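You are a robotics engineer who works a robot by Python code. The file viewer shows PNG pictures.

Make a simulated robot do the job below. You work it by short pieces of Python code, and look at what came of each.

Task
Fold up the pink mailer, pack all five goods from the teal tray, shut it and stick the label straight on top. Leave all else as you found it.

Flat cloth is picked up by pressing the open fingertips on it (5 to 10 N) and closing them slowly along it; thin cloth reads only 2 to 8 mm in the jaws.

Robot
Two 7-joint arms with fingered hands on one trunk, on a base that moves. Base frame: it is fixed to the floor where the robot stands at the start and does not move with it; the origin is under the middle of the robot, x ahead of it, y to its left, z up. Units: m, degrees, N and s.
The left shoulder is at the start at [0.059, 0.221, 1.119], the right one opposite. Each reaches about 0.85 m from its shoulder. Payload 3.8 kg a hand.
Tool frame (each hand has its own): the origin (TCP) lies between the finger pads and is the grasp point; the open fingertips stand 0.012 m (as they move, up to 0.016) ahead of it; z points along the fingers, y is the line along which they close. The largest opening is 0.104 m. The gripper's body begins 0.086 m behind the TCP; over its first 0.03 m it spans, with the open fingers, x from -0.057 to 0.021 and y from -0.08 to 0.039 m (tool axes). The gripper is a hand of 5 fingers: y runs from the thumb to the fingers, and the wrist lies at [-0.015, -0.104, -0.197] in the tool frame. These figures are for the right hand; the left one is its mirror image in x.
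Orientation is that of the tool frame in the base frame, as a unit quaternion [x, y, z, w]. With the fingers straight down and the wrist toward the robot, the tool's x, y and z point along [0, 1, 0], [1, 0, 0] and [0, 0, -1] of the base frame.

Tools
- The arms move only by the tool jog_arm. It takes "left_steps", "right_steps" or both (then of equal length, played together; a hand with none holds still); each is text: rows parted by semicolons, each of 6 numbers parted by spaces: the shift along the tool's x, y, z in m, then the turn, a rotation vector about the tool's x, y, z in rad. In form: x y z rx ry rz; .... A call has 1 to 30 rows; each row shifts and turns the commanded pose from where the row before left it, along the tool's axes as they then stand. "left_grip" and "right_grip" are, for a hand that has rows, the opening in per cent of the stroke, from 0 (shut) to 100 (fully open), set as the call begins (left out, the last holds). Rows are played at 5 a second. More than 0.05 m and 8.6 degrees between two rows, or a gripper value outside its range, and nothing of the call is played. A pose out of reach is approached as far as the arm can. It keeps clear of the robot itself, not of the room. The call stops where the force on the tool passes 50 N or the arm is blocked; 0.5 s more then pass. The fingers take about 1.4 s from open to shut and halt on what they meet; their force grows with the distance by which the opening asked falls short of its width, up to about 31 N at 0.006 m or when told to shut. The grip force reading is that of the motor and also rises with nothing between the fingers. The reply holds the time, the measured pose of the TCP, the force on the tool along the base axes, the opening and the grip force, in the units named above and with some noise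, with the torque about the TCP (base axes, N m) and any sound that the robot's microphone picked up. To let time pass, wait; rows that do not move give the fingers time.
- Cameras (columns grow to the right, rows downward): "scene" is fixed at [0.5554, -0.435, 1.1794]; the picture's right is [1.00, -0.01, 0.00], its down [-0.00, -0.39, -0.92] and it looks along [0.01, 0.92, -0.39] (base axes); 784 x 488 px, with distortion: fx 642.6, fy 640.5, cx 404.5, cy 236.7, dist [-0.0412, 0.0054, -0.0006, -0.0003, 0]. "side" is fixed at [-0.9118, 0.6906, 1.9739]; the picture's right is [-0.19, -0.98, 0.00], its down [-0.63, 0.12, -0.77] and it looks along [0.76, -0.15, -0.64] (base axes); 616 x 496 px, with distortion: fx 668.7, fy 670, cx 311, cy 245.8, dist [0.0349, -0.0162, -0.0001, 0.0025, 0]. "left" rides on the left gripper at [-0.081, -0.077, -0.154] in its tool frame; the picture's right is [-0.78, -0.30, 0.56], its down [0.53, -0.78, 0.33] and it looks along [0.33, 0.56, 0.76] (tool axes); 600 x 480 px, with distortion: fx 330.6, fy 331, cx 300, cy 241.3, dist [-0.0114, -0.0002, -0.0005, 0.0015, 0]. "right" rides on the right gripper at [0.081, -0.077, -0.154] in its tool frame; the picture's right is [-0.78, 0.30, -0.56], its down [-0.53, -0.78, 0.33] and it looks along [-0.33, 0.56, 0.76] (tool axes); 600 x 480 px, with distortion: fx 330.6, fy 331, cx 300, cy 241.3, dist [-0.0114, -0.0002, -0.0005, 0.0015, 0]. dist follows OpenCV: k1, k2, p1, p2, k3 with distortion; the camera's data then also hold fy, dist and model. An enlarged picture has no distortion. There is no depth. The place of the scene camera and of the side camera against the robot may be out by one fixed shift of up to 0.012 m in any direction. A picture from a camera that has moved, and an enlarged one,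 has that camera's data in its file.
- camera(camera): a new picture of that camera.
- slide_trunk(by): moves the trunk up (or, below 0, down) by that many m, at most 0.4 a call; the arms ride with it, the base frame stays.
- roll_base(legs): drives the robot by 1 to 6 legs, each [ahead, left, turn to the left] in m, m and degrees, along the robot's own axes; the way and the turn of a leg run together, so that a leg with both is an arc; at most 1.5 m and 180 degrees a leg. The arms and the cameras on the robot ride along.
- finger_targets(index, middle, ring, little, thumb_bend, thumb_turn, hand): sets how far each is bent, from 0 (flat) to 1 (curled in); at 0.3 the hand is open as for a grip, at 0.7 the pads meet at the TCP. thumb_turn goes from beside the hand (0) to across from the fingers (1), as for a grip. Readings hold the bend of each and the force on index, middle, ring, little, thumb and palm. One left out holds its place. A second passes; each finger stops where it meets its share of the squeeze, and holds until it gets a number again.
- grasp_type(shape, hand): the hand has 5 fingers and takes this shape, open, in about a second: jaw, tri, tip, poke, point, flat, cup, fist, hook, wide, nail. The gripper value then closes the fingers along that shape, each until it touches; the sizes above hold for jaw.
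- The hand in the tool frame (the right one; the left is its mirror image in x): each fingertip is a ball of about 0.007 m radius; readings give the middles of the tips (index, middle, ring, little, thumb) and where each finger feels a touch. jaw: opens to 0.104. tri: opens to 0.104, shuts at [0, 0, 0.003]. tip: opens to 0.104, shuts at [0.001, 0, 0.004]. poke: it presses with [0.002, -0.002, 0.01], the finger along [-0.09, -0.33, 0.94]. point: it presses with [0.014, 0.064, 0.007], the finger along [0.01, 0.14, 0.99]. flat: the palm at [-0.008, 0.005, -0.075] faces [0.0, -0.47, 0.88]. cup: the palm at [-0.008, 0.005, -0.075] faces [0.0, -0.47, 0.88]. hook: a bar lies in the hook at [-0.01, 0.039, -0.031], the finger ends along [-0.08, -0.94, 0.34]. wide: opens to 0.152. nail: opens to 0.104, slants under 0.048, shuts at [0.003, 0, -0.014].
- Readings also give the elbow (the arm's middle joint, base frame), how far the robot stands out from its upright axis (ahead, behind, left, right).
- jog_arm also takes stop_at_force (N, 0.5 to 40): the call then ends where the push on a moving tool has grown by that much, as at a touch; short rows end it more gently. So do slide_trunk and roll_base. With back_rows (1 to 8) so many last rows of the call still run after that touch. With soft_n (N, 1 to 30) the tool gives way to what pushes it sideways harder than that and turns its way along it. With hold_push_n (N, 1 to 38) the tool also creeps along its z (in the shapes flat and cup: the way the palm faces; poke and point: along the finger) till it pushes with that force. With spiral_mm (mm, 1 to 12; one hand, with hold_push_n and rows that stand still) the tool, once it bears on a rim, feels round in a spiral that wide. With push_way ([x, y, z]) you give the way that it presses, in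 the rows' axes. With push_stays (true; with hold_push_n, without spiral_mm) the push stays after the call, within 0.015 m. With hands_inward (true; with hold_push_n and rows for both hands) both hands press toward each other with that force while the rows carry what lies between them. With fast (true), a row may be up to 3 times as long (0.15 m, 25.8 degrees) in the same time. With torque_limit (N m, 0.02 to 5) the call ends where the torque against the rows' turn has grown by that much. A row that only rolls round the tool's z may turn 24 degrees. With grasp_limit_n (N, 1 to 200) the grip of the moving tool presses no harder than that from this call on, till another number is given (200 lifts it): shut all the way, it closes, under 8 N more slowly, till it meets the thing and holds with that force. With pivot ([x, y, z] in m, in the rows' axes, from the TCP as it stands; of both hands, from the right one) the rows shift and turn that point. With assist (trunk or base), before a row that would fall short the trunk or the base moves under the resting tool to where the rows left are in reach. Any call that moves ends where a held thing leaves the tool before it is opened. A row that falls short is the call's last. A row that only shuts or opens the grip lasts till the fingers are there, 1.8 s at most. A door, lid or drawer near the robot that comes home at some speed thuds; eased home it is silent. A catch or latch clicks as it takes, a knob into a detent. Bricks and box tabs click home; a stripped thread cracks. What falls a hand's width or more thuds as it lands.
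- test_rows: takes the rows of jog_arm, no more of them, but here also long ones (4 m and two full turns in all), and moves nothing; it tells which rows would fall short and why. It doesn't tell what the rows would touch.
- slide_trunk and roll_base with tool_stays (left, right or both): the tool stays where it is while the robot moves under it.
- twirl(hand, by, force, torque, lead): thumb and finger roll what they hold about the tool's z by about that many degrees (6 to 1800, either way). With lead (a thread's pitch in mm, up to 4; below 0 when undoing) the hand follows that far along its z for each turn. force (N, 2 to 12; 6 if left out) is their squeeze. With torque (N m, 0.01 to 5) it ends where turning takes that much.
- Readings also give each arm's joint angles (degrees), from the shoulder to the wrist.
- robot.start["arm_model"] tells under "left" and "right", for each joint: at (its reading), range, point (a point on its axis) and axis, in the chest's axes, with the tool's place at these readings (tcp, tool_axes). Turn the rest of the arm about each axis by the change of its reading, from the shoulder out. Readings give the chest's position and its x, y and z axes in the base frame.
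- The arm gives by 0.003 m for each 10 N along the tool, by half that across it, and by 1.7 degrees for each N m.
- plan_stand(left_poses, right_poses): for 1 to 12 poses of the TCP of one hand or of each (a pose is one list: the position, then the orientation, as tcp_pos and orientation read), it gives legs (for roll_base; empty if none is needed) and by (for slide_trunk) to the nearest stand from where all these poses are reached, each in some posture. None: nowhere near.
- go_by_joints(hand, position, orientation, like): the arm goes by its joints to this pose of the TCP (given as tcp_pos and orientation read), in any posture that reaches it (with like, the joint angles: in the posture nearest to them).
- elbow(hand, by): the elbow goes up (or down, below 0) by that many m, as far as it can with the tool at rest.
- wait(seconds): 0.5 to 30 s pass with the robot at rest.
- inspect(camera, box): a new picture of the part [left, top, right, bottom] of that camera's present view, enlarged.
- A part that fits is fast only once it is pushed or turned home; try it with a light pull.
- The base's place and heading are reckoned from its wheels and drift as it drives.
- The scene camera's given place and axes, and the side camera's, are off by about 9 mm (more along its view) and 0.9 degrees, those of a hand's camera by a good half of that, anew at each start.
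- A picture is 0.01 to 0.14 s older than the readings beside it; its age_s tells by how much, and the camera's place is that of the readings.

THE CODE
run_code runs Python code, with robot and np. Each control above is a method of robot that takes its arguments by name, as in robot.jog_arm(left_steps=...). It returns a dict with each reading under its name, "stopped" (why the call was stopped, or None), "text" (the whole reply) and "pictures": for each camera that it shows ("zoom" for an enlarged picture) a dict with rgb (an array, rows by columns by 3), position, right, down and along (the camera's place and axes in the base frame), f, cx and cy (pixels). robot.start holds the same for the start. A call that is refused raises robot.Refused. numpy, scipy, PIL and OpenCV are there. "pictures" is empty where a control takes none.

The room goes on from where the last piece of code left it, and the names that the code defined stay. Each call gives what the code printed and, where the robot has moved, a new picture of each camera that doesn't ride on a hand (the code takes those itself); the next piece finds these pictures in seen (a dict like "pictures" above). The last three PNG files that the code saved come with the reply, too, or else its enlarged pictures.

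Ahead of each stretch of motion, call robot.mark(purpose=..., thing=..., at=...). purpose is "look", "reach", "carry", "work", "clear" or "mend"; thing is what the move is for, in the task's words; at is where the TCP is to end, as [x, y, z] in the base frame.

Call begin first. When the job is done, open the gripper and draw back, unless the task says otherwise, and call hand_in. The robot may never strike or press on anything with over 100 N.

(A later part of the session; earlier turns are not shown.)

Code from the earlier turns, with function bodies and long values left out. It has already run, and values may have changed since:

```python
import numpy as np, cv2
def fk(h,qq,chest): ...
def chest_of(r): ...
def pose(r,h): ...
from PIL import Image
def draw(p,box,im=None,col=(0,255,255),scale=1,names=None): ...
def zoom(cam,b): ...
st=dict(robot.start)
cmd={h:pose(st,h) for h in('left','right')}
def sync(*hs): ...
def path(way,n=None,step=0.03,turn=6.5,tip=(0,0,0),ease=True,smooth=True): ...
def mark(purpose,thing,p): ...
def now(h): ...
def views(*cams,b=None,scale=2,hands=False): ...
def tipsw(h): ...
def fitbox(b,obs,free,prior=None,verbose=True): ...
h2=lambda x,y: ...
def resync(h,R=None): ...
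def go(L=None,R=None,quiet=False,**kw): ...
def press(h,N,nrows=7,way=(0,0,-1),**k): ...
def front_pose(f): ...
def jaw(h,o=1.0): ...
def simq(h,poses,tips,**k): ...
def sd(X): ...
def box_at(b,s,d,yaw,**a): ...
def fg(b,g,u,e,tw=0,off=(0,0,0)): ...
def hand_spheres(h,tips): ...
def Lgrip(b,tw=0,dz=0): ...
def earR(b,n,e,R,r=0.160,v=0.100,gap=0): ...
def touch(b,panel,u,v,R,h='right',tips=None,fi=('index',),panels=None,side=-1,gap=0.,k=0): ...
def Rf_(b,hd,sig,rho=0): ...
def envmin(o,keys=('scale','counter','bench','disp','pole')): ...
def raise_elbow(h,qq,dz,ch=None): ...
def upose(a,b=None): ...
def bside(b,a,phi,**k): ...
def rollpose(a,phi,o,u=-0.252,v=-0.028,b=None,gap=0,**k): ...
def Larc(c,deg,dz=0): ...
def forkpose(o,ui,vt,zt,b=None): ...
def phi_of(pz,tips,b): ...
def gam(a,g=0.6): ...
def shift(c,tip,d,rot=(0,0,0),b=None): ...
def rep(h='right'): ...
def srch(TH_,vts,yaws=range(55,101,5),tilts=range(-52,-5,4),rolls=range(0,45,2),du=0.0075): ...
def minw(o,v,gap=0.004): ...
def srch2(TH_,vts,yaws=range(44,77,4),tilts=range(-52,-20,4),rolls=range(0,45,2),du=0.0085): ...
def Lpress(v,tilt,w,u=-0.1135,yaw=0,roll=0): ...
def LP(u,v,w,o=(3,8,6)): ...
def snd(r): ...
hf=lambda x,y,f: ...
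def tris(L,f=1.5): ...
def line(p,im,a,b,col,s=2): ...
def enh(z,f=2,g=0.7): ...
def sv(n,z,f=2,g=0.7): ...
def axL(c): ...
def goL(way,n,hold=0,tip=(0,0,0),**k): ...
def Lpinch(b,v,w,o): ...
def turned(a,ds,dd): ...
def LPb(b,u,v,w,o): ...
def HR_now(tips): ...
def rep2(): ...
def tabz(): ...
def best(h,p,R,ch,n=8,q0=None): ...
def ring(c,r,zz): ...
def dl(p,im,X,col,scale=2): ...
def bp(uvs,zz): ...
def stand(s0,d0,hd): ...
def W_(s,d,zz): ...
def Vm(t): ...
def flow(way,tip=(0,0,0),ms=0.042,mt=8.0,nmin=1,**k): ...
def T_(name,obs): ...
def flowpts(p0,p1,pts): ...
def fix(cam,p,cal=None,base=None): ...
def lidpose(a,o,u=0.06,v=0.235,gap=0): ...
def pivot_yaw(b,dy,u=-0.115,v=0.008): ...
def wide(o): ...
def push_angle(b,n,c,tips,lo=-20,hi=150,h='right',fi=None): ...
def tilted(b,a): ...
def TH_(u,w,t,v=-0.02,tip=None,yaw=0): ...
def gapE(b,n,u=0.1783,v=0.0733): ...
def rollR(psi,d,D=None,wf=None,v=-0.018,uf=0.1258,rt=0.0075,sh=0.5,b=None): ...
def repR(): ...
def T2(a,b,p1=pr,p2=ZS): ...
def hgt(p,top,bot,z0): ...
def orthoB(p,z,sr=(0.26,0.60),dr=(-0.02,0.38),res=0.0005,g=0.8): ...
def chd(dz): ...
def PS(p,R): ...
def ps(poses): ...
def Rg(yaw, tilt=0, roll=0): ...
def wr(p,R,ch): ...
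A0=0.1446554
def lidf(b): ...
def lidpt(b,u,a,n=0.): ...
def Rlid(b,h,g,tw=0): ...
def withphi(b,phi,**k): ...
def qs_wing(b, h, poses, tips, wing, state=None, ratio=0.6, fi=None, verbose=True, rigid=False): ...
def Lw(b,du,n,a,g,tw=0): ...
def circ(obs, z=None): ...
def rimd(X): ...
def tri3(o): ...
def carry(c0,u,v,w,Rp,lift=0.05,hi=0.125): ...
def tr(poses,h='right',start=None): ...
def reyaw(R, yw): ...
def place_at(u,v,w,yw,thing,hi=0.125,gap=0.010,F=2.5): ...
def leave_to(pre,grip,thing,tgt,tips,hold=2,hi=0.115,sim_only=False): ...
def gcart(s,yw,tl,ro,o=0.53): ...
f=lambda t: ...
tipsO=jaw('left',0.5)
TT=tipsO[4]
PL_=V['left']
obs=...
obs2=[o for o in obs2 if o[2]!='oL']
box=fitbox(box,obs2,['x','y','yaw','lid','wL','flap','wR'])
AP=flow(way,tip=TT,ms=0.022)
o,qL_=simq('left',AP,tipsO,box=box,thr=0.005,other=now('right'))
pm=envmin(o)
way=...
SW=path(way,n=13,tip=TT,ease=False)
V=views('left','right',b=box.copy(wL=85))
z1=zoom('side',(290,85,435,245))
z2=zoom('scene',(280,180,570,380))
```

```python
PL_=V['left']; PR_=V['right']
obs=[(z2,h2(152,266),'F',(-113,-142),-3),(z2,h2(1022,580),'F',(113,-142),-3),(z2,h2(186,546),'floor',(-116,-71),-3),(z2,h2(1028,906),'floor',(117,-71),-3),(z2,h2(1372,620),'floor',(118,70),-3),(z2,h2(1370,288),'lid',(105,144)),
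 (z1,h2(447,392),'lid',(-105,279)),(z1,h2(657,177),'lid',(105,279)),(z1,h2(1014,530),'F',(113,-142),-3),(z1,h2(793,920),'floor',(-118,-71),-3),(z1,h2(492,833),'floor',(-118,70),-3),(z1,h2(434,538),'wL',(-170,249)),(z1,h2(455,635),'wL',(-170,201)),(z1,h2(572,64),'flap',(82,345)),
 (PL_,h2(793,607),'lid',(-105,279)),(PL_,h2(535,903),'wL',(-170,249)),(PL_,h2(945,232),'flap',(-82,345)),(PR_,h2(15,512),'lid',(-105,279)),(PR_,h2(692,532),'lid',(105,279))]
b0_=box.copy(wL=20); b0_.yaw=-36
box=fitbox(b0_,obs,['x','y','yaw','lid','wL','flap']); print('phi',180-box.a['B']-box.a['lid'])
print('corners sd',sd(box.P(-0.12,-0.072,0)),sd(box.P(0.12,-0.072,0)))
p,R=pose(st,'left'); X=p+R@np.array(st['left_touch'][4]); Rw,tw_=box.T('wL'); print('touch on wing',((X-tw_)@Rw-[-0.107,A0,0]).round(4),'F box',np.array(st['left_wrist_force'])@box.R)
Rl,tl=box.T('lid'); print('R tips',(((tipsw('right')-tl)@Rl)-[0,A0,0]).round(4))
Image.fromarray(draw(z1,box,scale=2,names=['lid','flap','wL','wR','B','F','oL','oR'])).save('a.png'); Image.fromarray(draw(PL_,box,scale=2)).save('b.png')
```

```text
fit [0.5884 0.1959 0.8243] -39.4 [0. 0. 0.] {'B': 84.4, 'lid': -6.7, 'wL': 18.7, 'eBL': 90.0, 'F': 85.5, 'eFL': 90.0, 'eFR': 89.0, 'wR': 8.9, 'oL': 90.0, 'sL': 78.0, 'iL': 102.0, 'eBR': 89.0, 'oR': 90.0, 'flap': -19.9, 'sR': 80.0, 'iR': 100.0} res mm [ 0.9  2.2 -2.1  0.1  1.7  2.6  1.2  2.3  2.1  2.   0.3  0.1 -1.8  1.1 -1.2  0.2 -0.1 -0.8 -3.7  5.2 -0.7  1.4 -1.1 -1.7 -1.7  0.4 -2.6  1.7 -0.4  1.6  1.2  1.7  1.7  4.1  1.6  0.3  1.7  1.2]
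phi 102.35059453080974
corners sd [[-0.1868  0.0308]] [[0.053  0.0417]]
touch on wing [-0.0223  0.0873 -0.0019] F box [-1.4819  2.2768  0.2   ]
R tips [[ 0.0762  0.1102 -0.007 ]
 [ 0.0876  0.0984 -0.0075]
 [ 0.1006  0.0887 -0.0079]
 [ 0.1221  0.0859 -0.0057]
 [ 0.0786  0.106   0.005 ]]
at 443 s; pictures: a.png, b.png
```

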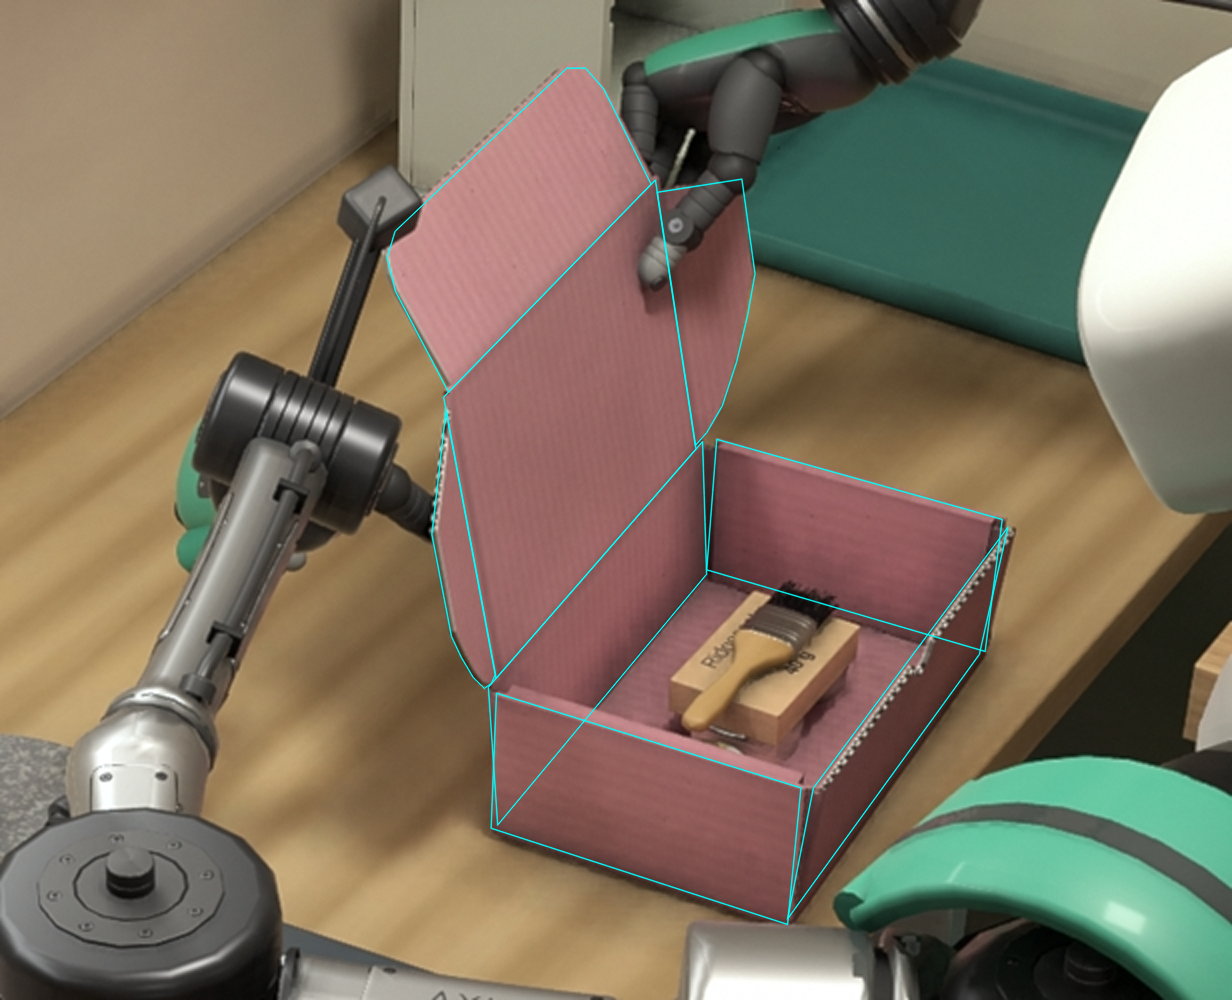

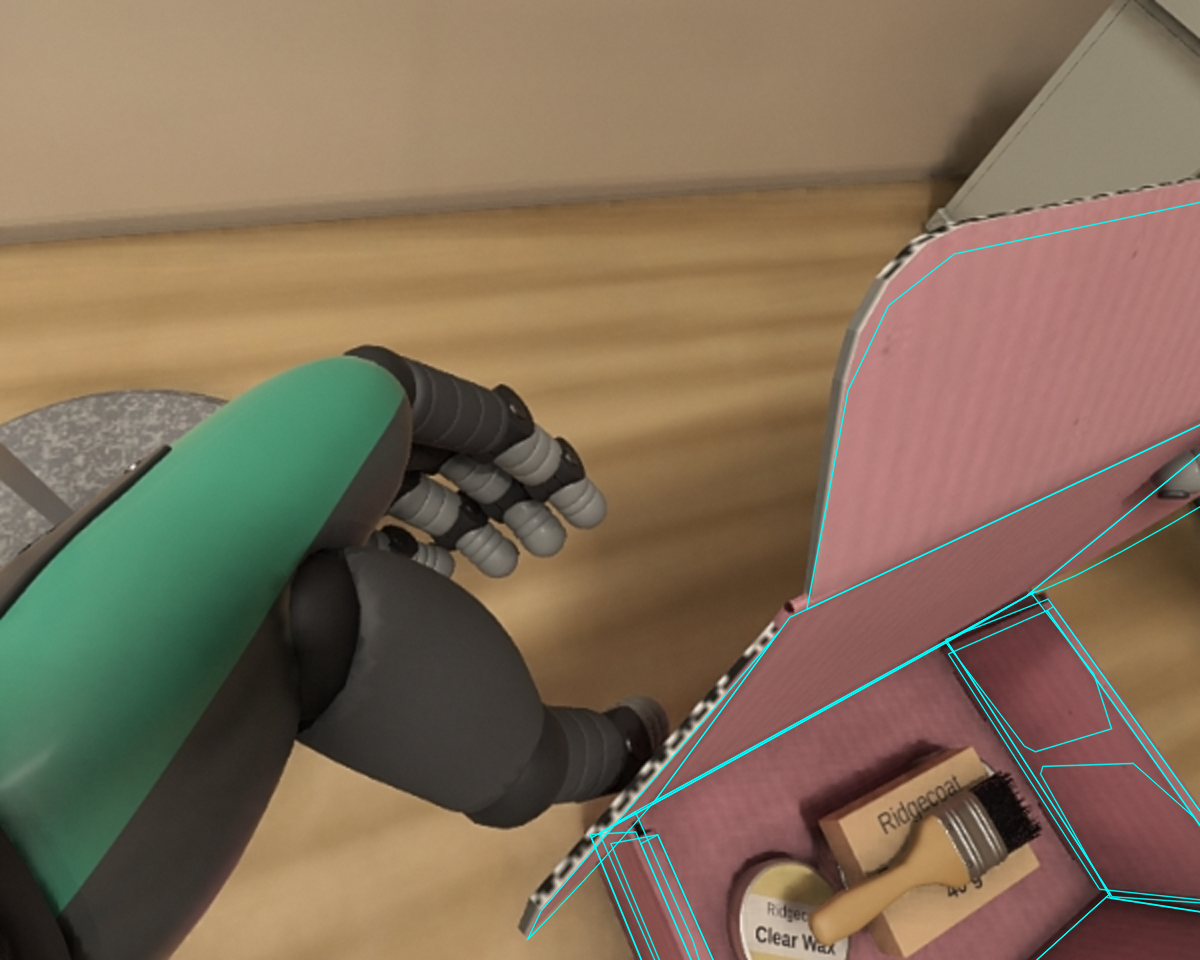

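```python
U_,A_,N_=lidf(box); sync('left'); resync('right',R=cmd['right'][1])
mark('mend','left wing of the lid',Lw(box,-0.02,-0.048,0.078,44)[0])
r=press('right',24,nrows=4,way=-A_,push_stays=True,quiet=True); print(r['stopped'],st['right_wrist_force'],st['right_torque'],st['right_finger forces'])
TT=np.array(st['left_fingertips'])[4]; Rl,tl=box.T('lid'); print('thumb',((tipsw('left')[4]-tl)@Rl-[-0.107,A0,0]).round(4))
way=[cmd['left'],Lw(box,-0.040,-0.003,0.086,46),Lw(box,-0.049,-0.012,0.085,46),Lw(box,-0.042,-0.032,0.082,45),Lw(box,-0.026,-0.045,0.078,44)]
S1=path(way,n=10,tip=TT,ease=False)
o,qq=simq('left',S1,jaw('left',0.55),box=box,other=now('right'),thr=0.012,skip=('wL',)); print(envmin(o))
r=go(L=S1,left_grip=55,quiet=True); print(r['stopped'],st['left_finger forces'],np.array(st['left_wrist_force'])@box.R,st['right_torque'],r.get('left_touch'))
V=views('left',b=box.copy(wL=70))
```

```text
None [0.5, 2.9, 20.9] [-0.01, -0.07, 0.41] [17.9, 10.0, 5.1, 3.2, 36.8, 0.0]
thumb [-0.023   0.0853 -0.0032]
   9   ('q', [101.0, 37.0, -91.0, 113.0, 57.0, -53.0, 120.0], 'elb', [-0.61, -0.03, 0.3])
{'scale': 360, 'counter': 291, 'bench': 120, 'disp': 103, 'pole': 81}
None [0.1, 0.1, 0.0, 0.1, 2.2, 0.1] [-2.3319  1.5786 -0.5   ] [-0.05, -0.06, 0.46] [None, None, None, None, [-0.0019, -0.043, 0.0126]]
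at 446 s; pictures: scene, side, v_left.png
```

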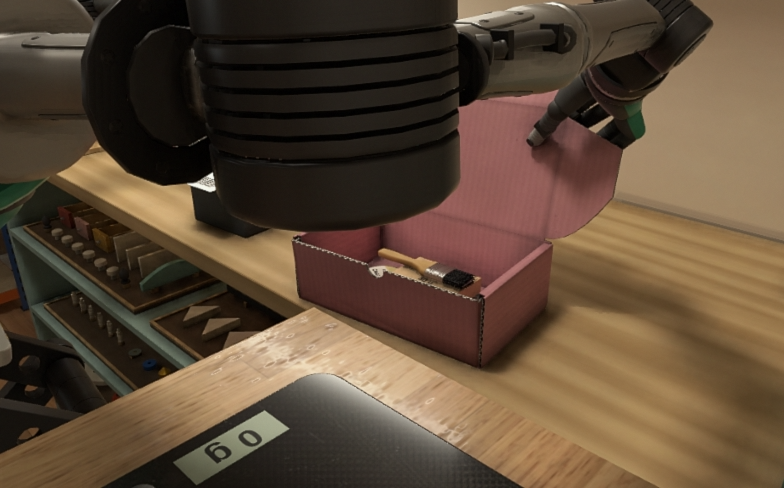

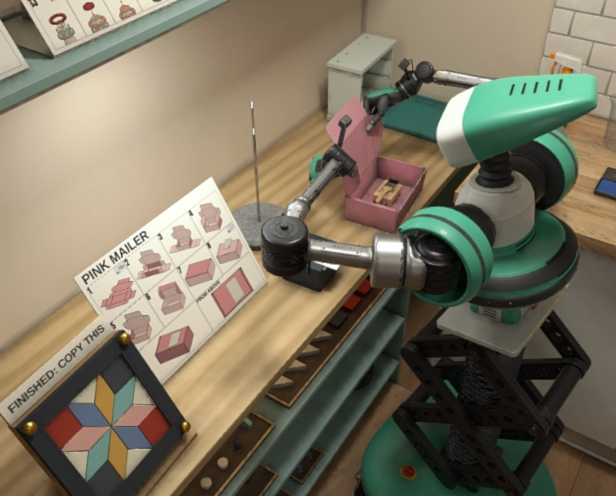

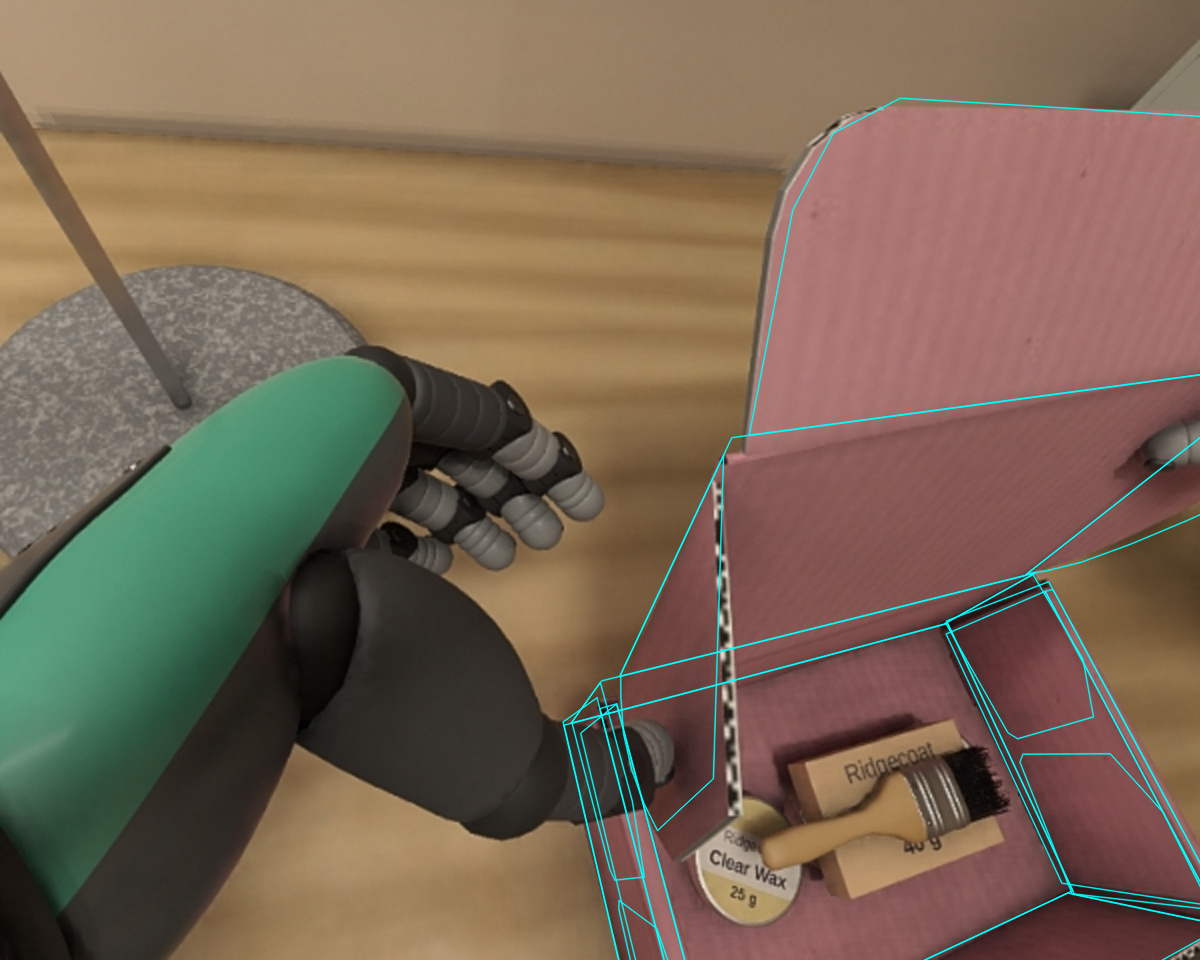

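```python
box=pivot_yaw(box,1.4,u=0.08,v=0.095)
TT=np.array(st['left_fingertips'])[4]; Rl,tl=box.T('lid'); print('tips',((tipsw('left')-tl)@Rl-[-0.107,A0,0]).round(4))
way=[cmd['left'],Lw(box,-0.008,-0.049,0.073,43),Lw(box,0.014,-0.046,0.068,41),Lw(box,0.032,-0.037,0.063,40)]
S2=path(way,n=7,tip=TT,ease=False)
o,qq=simq('left',S2,np.array(st['left_fingertips']),box=box,other=now('right'),thr=0.012,skip=('wL',)); print(envmin(o))
mark('work','left wing of the lid',S2[-1][0])
r=go(L=S2,stop_at_force=6,quiet=True); print(r['stopped'],st['left_finger forces'],np.array(st['left_wrist_force'])@box.R,st['right_torque'],r.get('left_touch'))
V=views('left',b=box.copy(wL=145))
```

```text
tips [[-0.0182  0.0829 -0.0313]
 [-0.0312  0.0712 -0.032 ]
 [-0.0455  0.0623 -0.0317]
 [-0.0638  0.0592 -0.0349]
 [-0.0267  0.078   0.0429]]
   6   ('q', [97.0, 26.0, -91.0, 105.0, 49.0, -52.0, 128.0], 'elb', [-0.56, -0.0, 0.28])
{'scale': 336, 'counter': 265, 'bench': 100, 'disp': 111, 'pole': 136}
None [0.1, 0.0, 0.0, 0.0, 1.5, 0.0] [-1.3323 -0.4063  1.7   ] [0.0, 0.0, 0.38] [None, None, None, None, [-0.0022, -0.0303, 0.0059]]
at 449 s; pictures: scene, side, v_left.png
```

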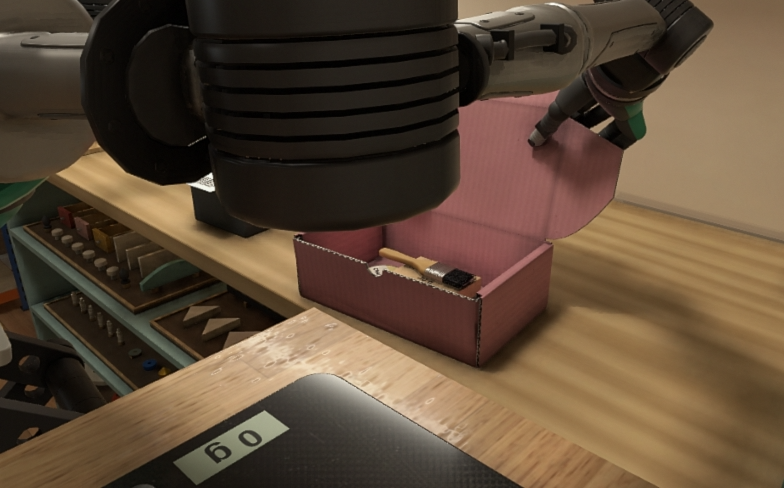

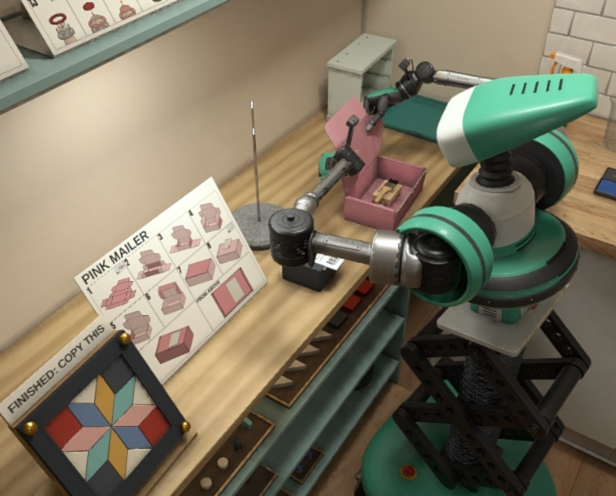

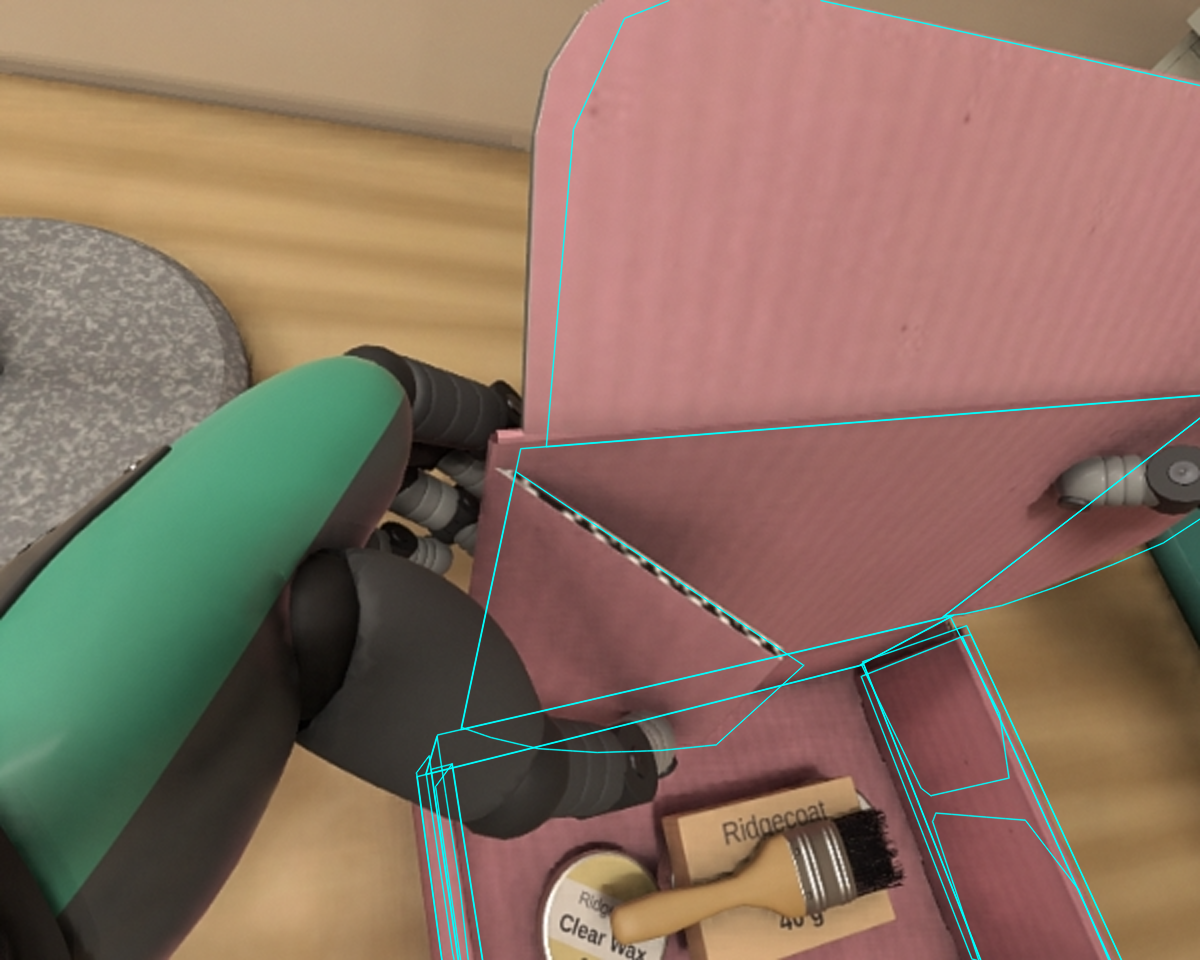

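```python
r=go(L=[cmd['left']]*6,left_grip=0,grasp_limit_n=9,quiet=True); print(r['stopped'],st['left_finger forces'],st['left_width'],np.array(st['left_wrist_force'])@box.R,r.get('left_touch'),np.array(st['left_fingertips']))
V=views('left',b=box.copy(wL=175))
```

```text
None [6.2, 3.9, 0.1, 0.1, 6.6, 0.0] 0.0008 [-0.6304  3.5683 -0.3   ] [[-0.0066, -0.0055, 0.0028], [0.0111, -0.005, 0.0033], None, None, [-0.0018, -0.0137, 0.0033]] [[-0.0074  0.      0.0025]
 [ 0.0111  0.0001  0.0038]
 [ 0.0272  0.0018  0.    ]
 [ 0.0436  0.0011 -0.011 ]
 [-0.0016 -0.0193  0.003 ]]
at 453 s; pictures: scene, side, v_left.png
```

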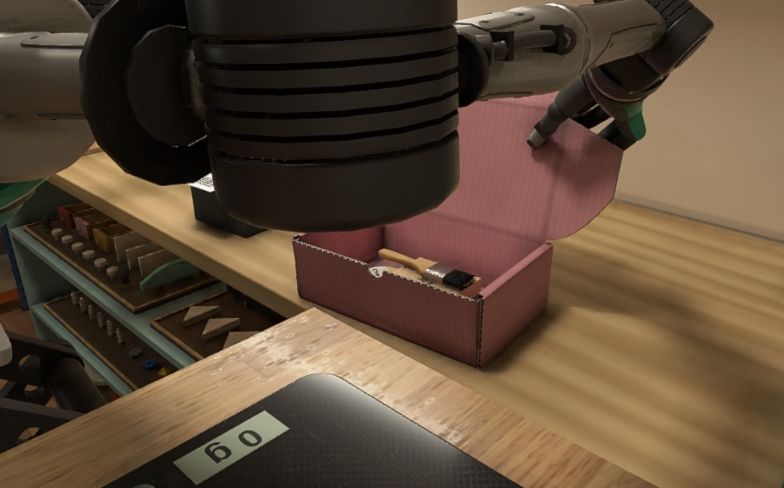

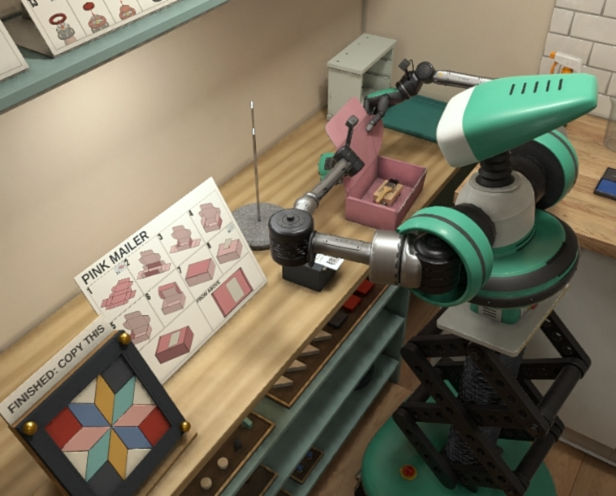

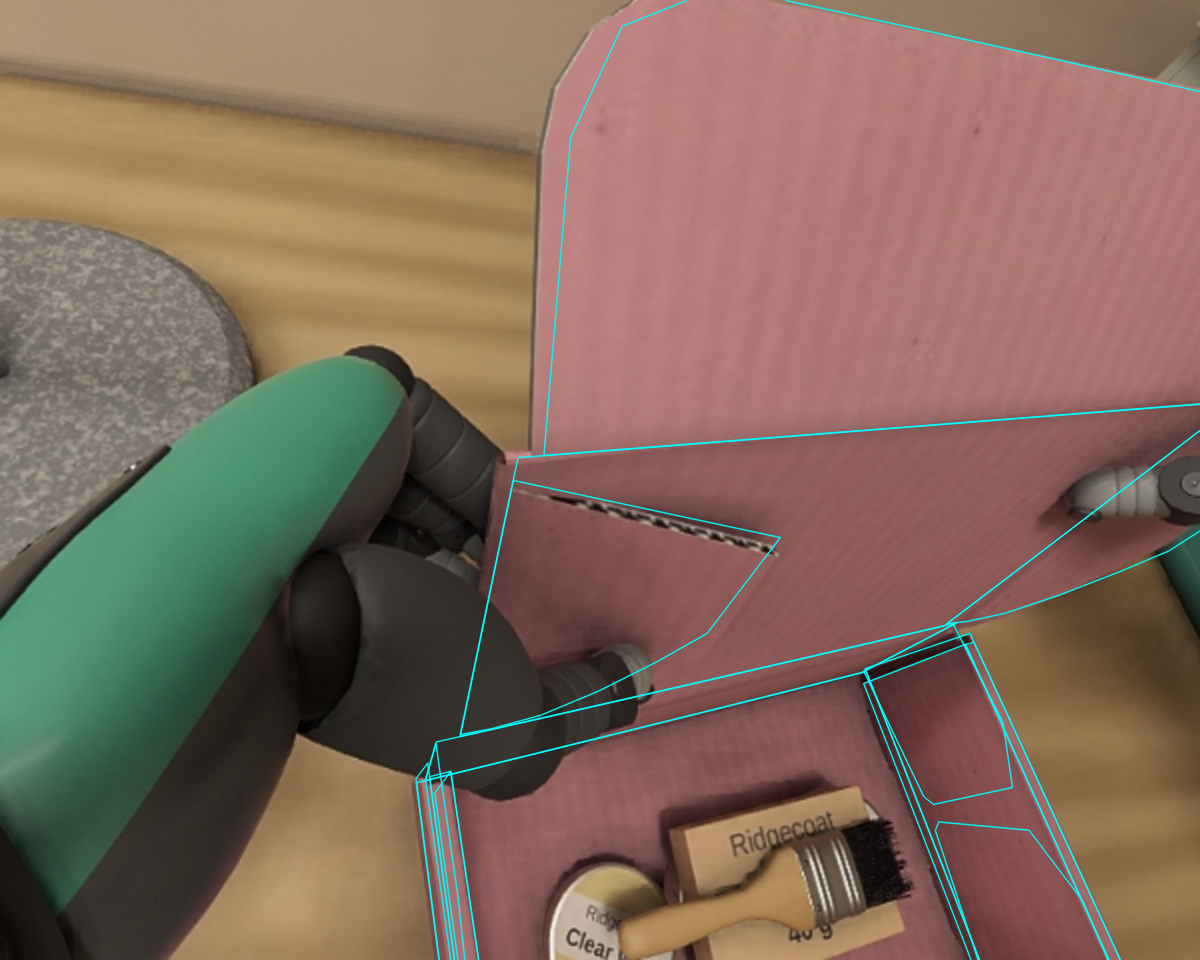

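```python
U_,A_,N_=lidf(box)
mark('work','lid of the pink mailer',pose(st,'left')[0])
r=go(L=[cmd['left']]*2,left_grip=0,grasp_limit_n=200,quiet=True); print(r['stopped'],st['left_finger forces'],st['left_width'],np.array(st['left_wrist_force'])@box.R)
r=press('left',26,nrows=6,way=-A_,push_stays=True,quiet=True); print(r['stopped'],st['left_finger forces'],np.array(st['left_wrist_force'])@box.R,np.array(st['right_wrist_force'])@box.R,st['left_torque'])
resync('right',R=cmd['right'][1]); pR,RR=pose(st,'right')
mark('reach','right wing of the lid',lidpt(box,0.16,0.095))
r=go(R=[(pR+0.001*A_,RR)],quiet=True); print(r['stopped'],np.array(st['right_wrist_force'])@box.R)
r=go(R=[cmd['right']]*3,right_grip=55,quiet=True); print(r['stopped'],np.array(st['left_wrist_force'])@box.R,st['left_torque'],st['left_finger forces'],st.get('left_still pressing with'))
sync('right')
z1=zoom('side',(290,85,435,245)); z2=zoom('scene',(280,180,570,380))
nm=['lid','flap','wL','wR','B','F','oL','oR']; box.a['wL']=173
Image.fromarray(draw(z1,box,scale=2,names=nm)).save('a.png'); Image.fromarray(draw(z2,box,scale=2,names=nm)).save('b.png'); V=views('right',b=box)
```

```text
None [17.7, 10.4, 1.5, 0.1, 27.1, 0.1] 0.0001 [-2.4675  1.3716  0.1   ]
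None [16.3, 8.7, 1.4, 0.0, 32.9, 0.0] [-3.4772  1.8518 24.5   ] [ 1.4332  6.4495 19.2   ] [-0.16, -0.02, -0.16]
None [-1.5638  5.2502 12.8   ]
None [-6.5357  8.8529 23.4   ] [-0.15, -0.03, -0.11] [18.8, 9.6, 1.1, 0.0, 32.5, 0.0] 26
at 459 s; pictures: scene, side, a.png, b.png, v_right.png
```

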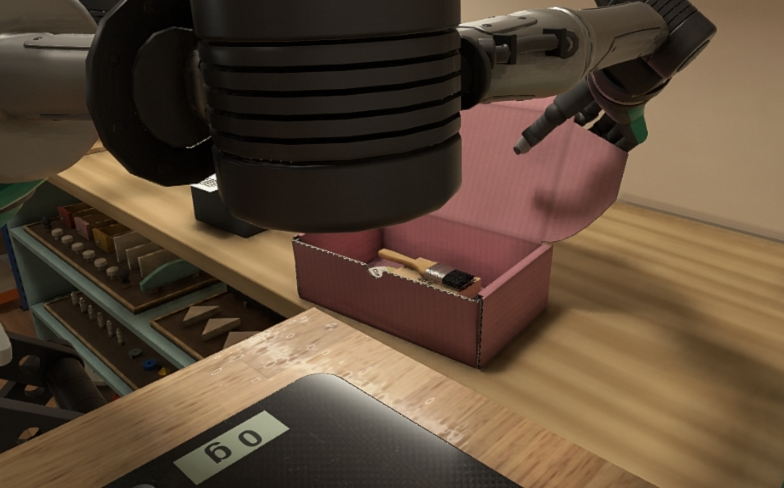

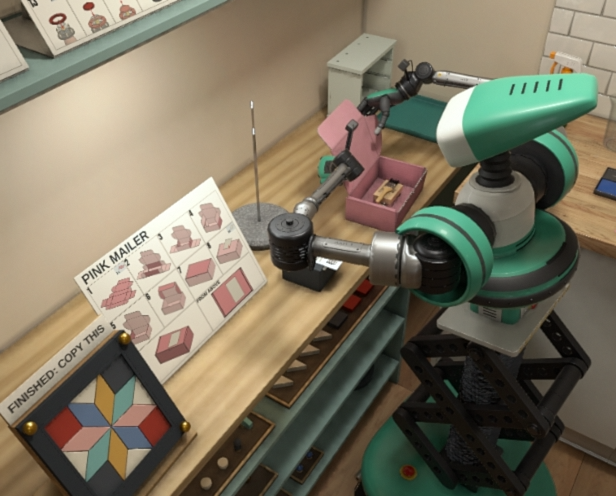

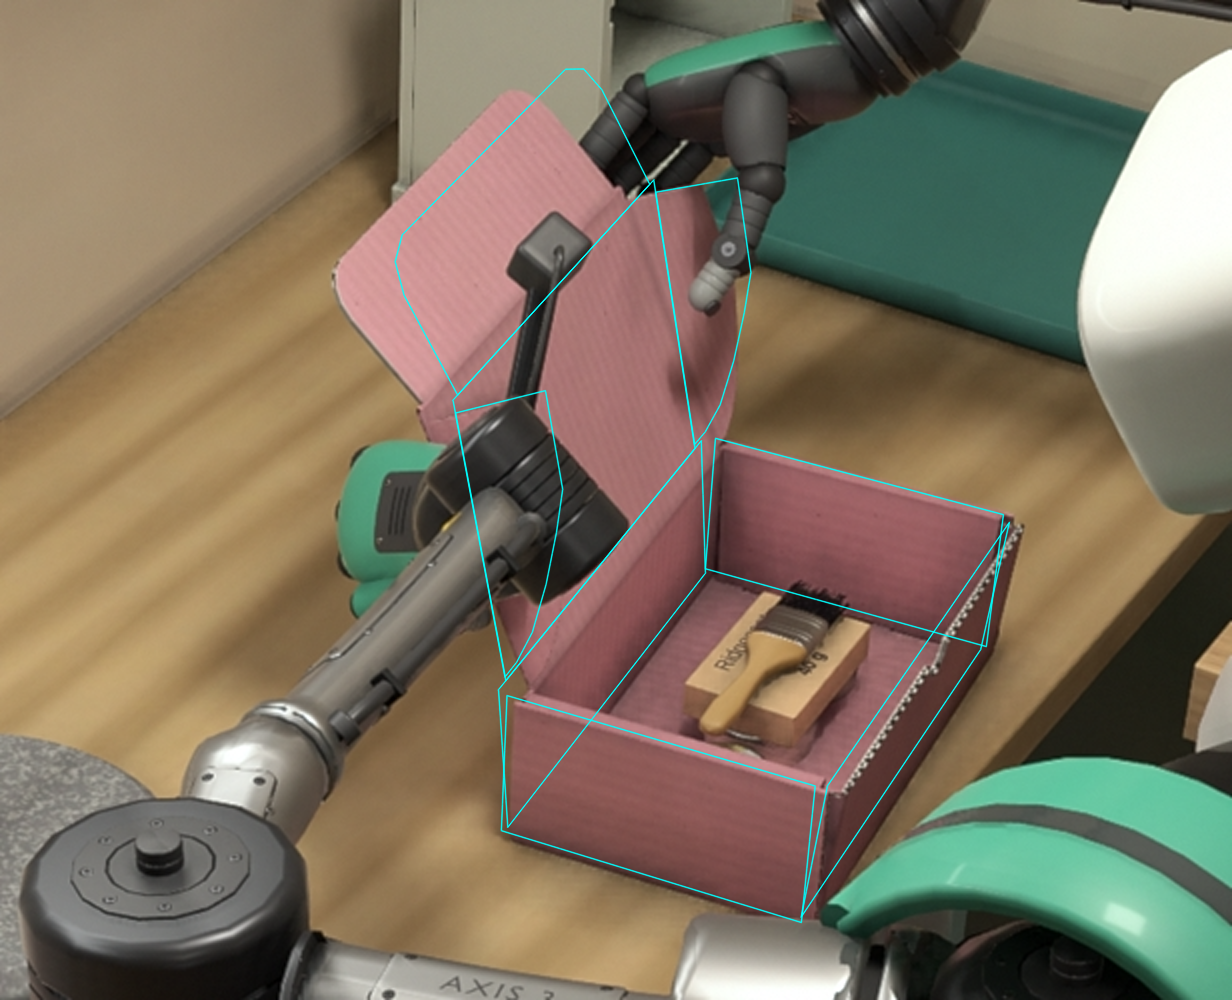

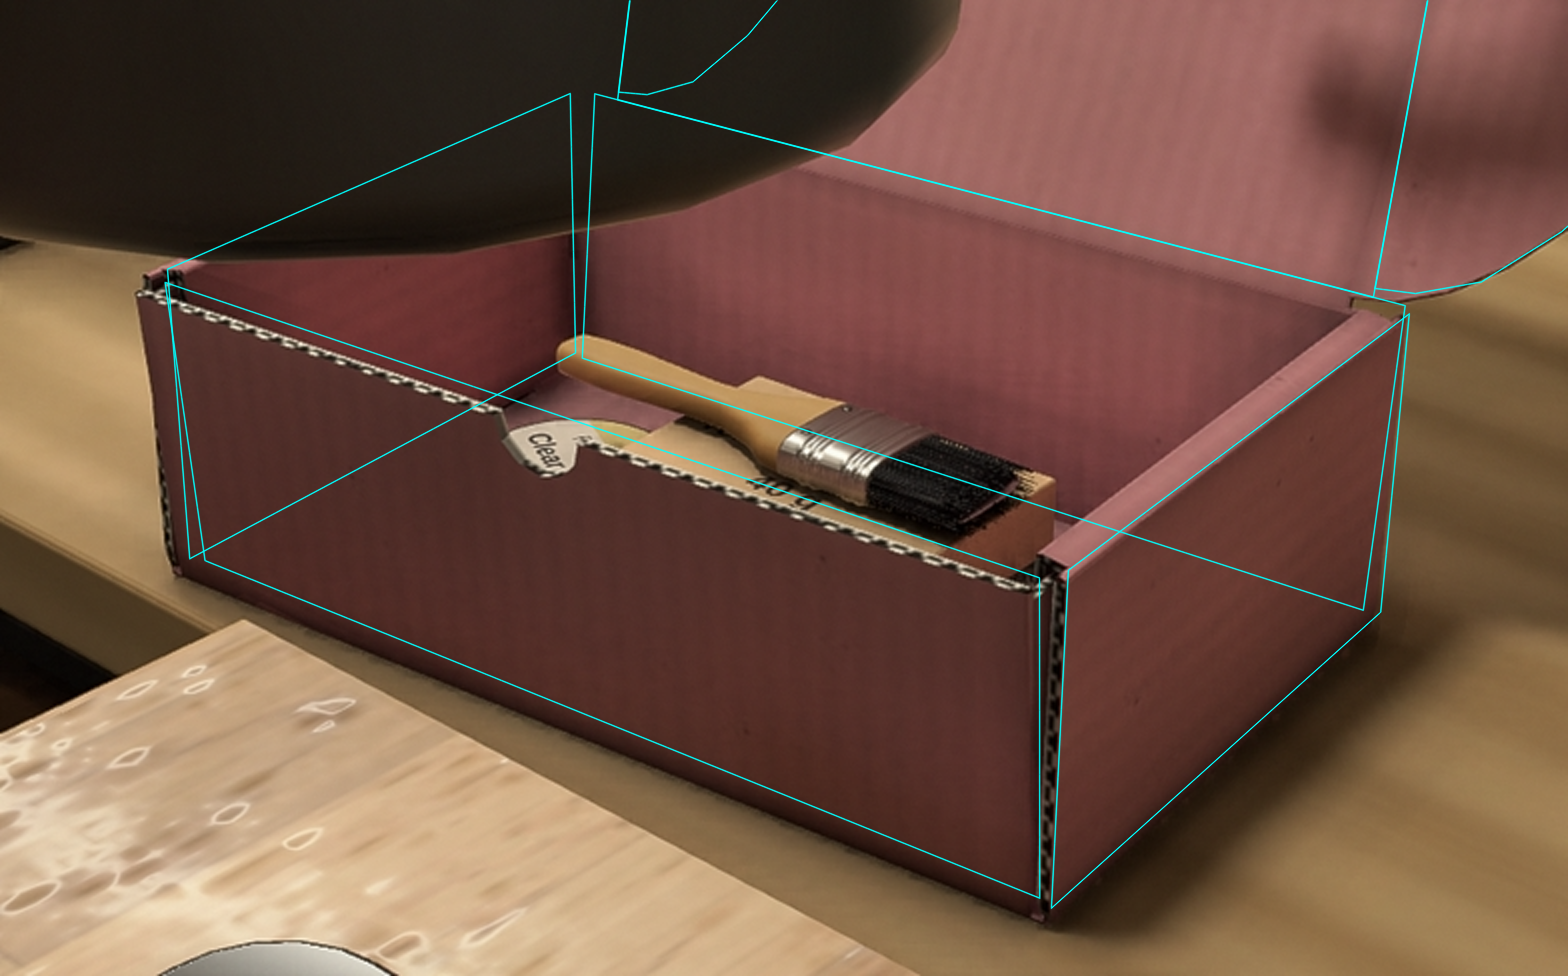

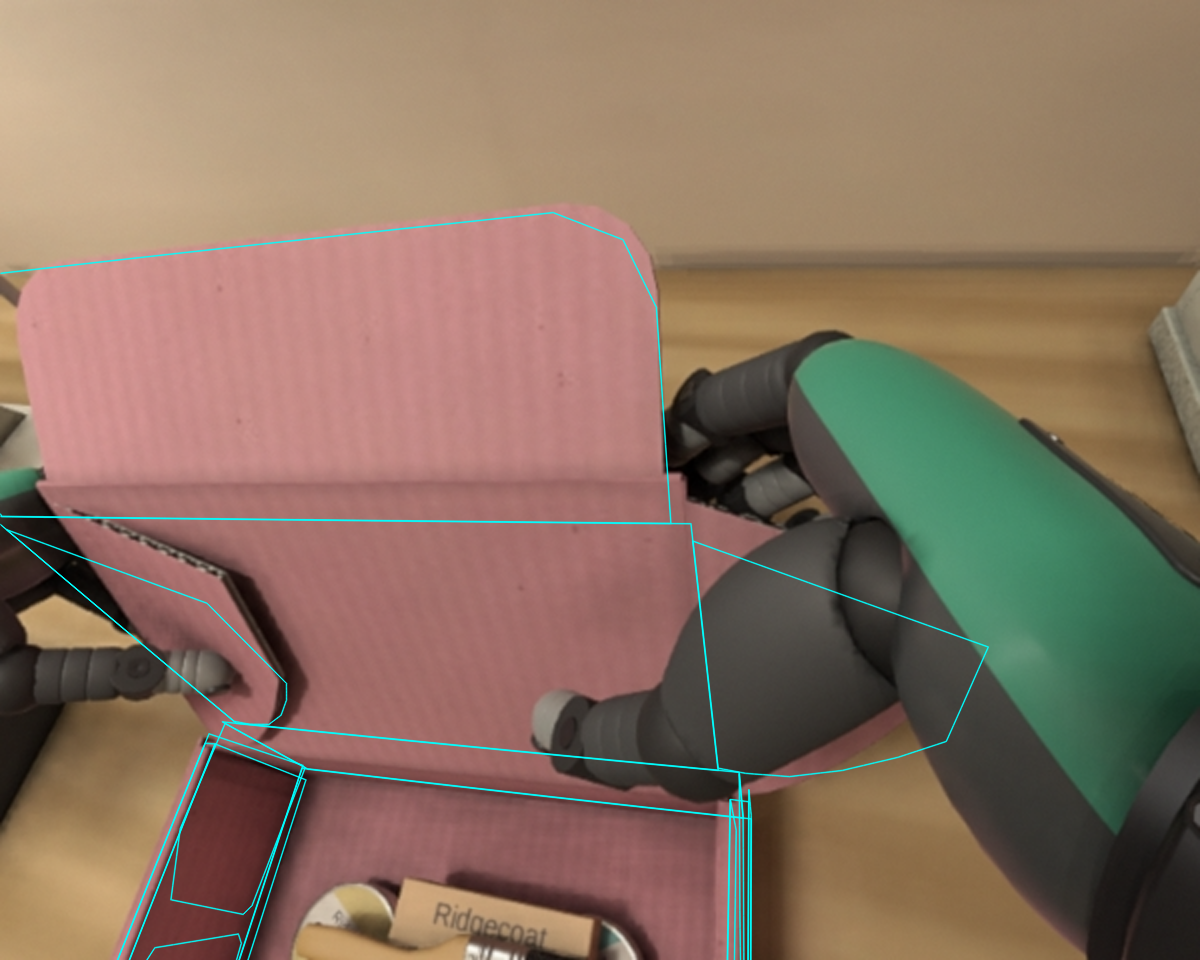

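```python
PR_=V['right']
obs=[(z2,h2(138,292),'F',(-113,-142),-3),(z2,h2(1037,590),'F',(113,-142),-3),(z2,h2(176,576),'floor',(-116,-71),-3),(z2,h2(1043,918),'floor',(117,-71),-3),(z2,h2(1376,622),'floor',(118,70),-3),(z2,h2(1352,300),'lid',(105,144)),
 (z1,h2(420,409),'lid',(-105,279)),(z1,h2(621,187),'lid',(105,279)),(z1,h2(1022,524),'F',(113,-142),-3),(z1,h2(503,838),'floor',(-118,70),-3),(z1,h2(512,90),'flap',(82,345)),(z1,h2(700,186),'wR',(170,249)),
 (PR_,h2(38,482),'lid',(-105,279)),(PR_,h2(684,476),'lid',(105,279)),(PR_,h2(224,574),'wL',(-170,249))]
box=fitbox(box.copy(B=89,lid=-20),obs,['x','y','yaw','B','lid','wR','flap']); print('phi',180-box.a['B']-box.a['lid'])
print('corners sd',sd(box.P(-0.12,-0.072,0)),sd(box.P(0.12,-0.072,0)))
Rl,tl=box.T('lid'); print('L tips',(((tipsw('left')-tl)@Rl)-[0,A0,0]).round(4)); print('R tips',(((tipsw('right')-tl)@Rl)-[0,A0,0]).round(4))
print('L axes in lid frame',(Rl.T@pose(st,'left')[1]).round(2))
Image.fromarray(draw(z1,box,scale=2,names=nm)).save('a.png'); Image.fromarray(draw(PR_,box,scale=2)).save('b.png')
print([box.inv(fk(h,np.radians(st[h+'_joint angles']),chest_of(st))[2][1]) for h in('left','right')])
```

```text
fit [0.5868 0.1919 0.8243] -37.76 [0. 0. 0.] {'B': 90.7, 'lid': -24.4, 'wL': 173.0, 'eBL': 90.0, 'F': 85.5, 'eFL': 90.0, 'eFR': 89.0, 'wR': 2.5, 'oL': 90.0, 'sL': 78.0, 'iL': 102.0, 'eBR': 89.0, 'oR': 90.0, 'flap': -18.0, 'sR': 80.0, 'iR': 100.0} res mm [ 1.  -0.5 -2.4 -0.3  0.8 -0.7  0.7  1.4  0.1  1.6 -0.5 -0.1 -1.3 -0.8 -1.5 -0.  -1.7  0.5  0.9  1.8 -0.4 -0.7 -0.2 -1.2 -0.9  1.4  1.5  0.8  1.1  1.3]
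phi 113.72099431720964
corners sd [[-0.183   0.0234]] [[0.0563 0.0412]]
L tips [[-0.0667  0.0655 -0.0041]
 [-0.0774  0.0528 -0.0061]
 [-0.092   0.0433 -0.0062]
 [-0.1103  0.0385 -0.0084]
 [-0.07    0.0625  0.012 ]]
R tips [[ 0.0832  0.1174 -0.0266]
 [ 0.0954  0.1043 -0.0291]
 [ 0.1091  0.0961 -0.0301]
 [ 0.1279  0.0935 -0.0301]
 [ 0.0758  0.0913  0.0413]]
L axes in lid frame [[-0.63  0.    0.78]
 [-0.76  0.21 -0.62]
 [-0.16 -0.98 -0.13]]
[array([[-0.5196, -0.2892,  0.2958]]), array([[-0.0881, -0.3858,  0.2965]])]
at 459 s; pictures: a.png, b.png
```

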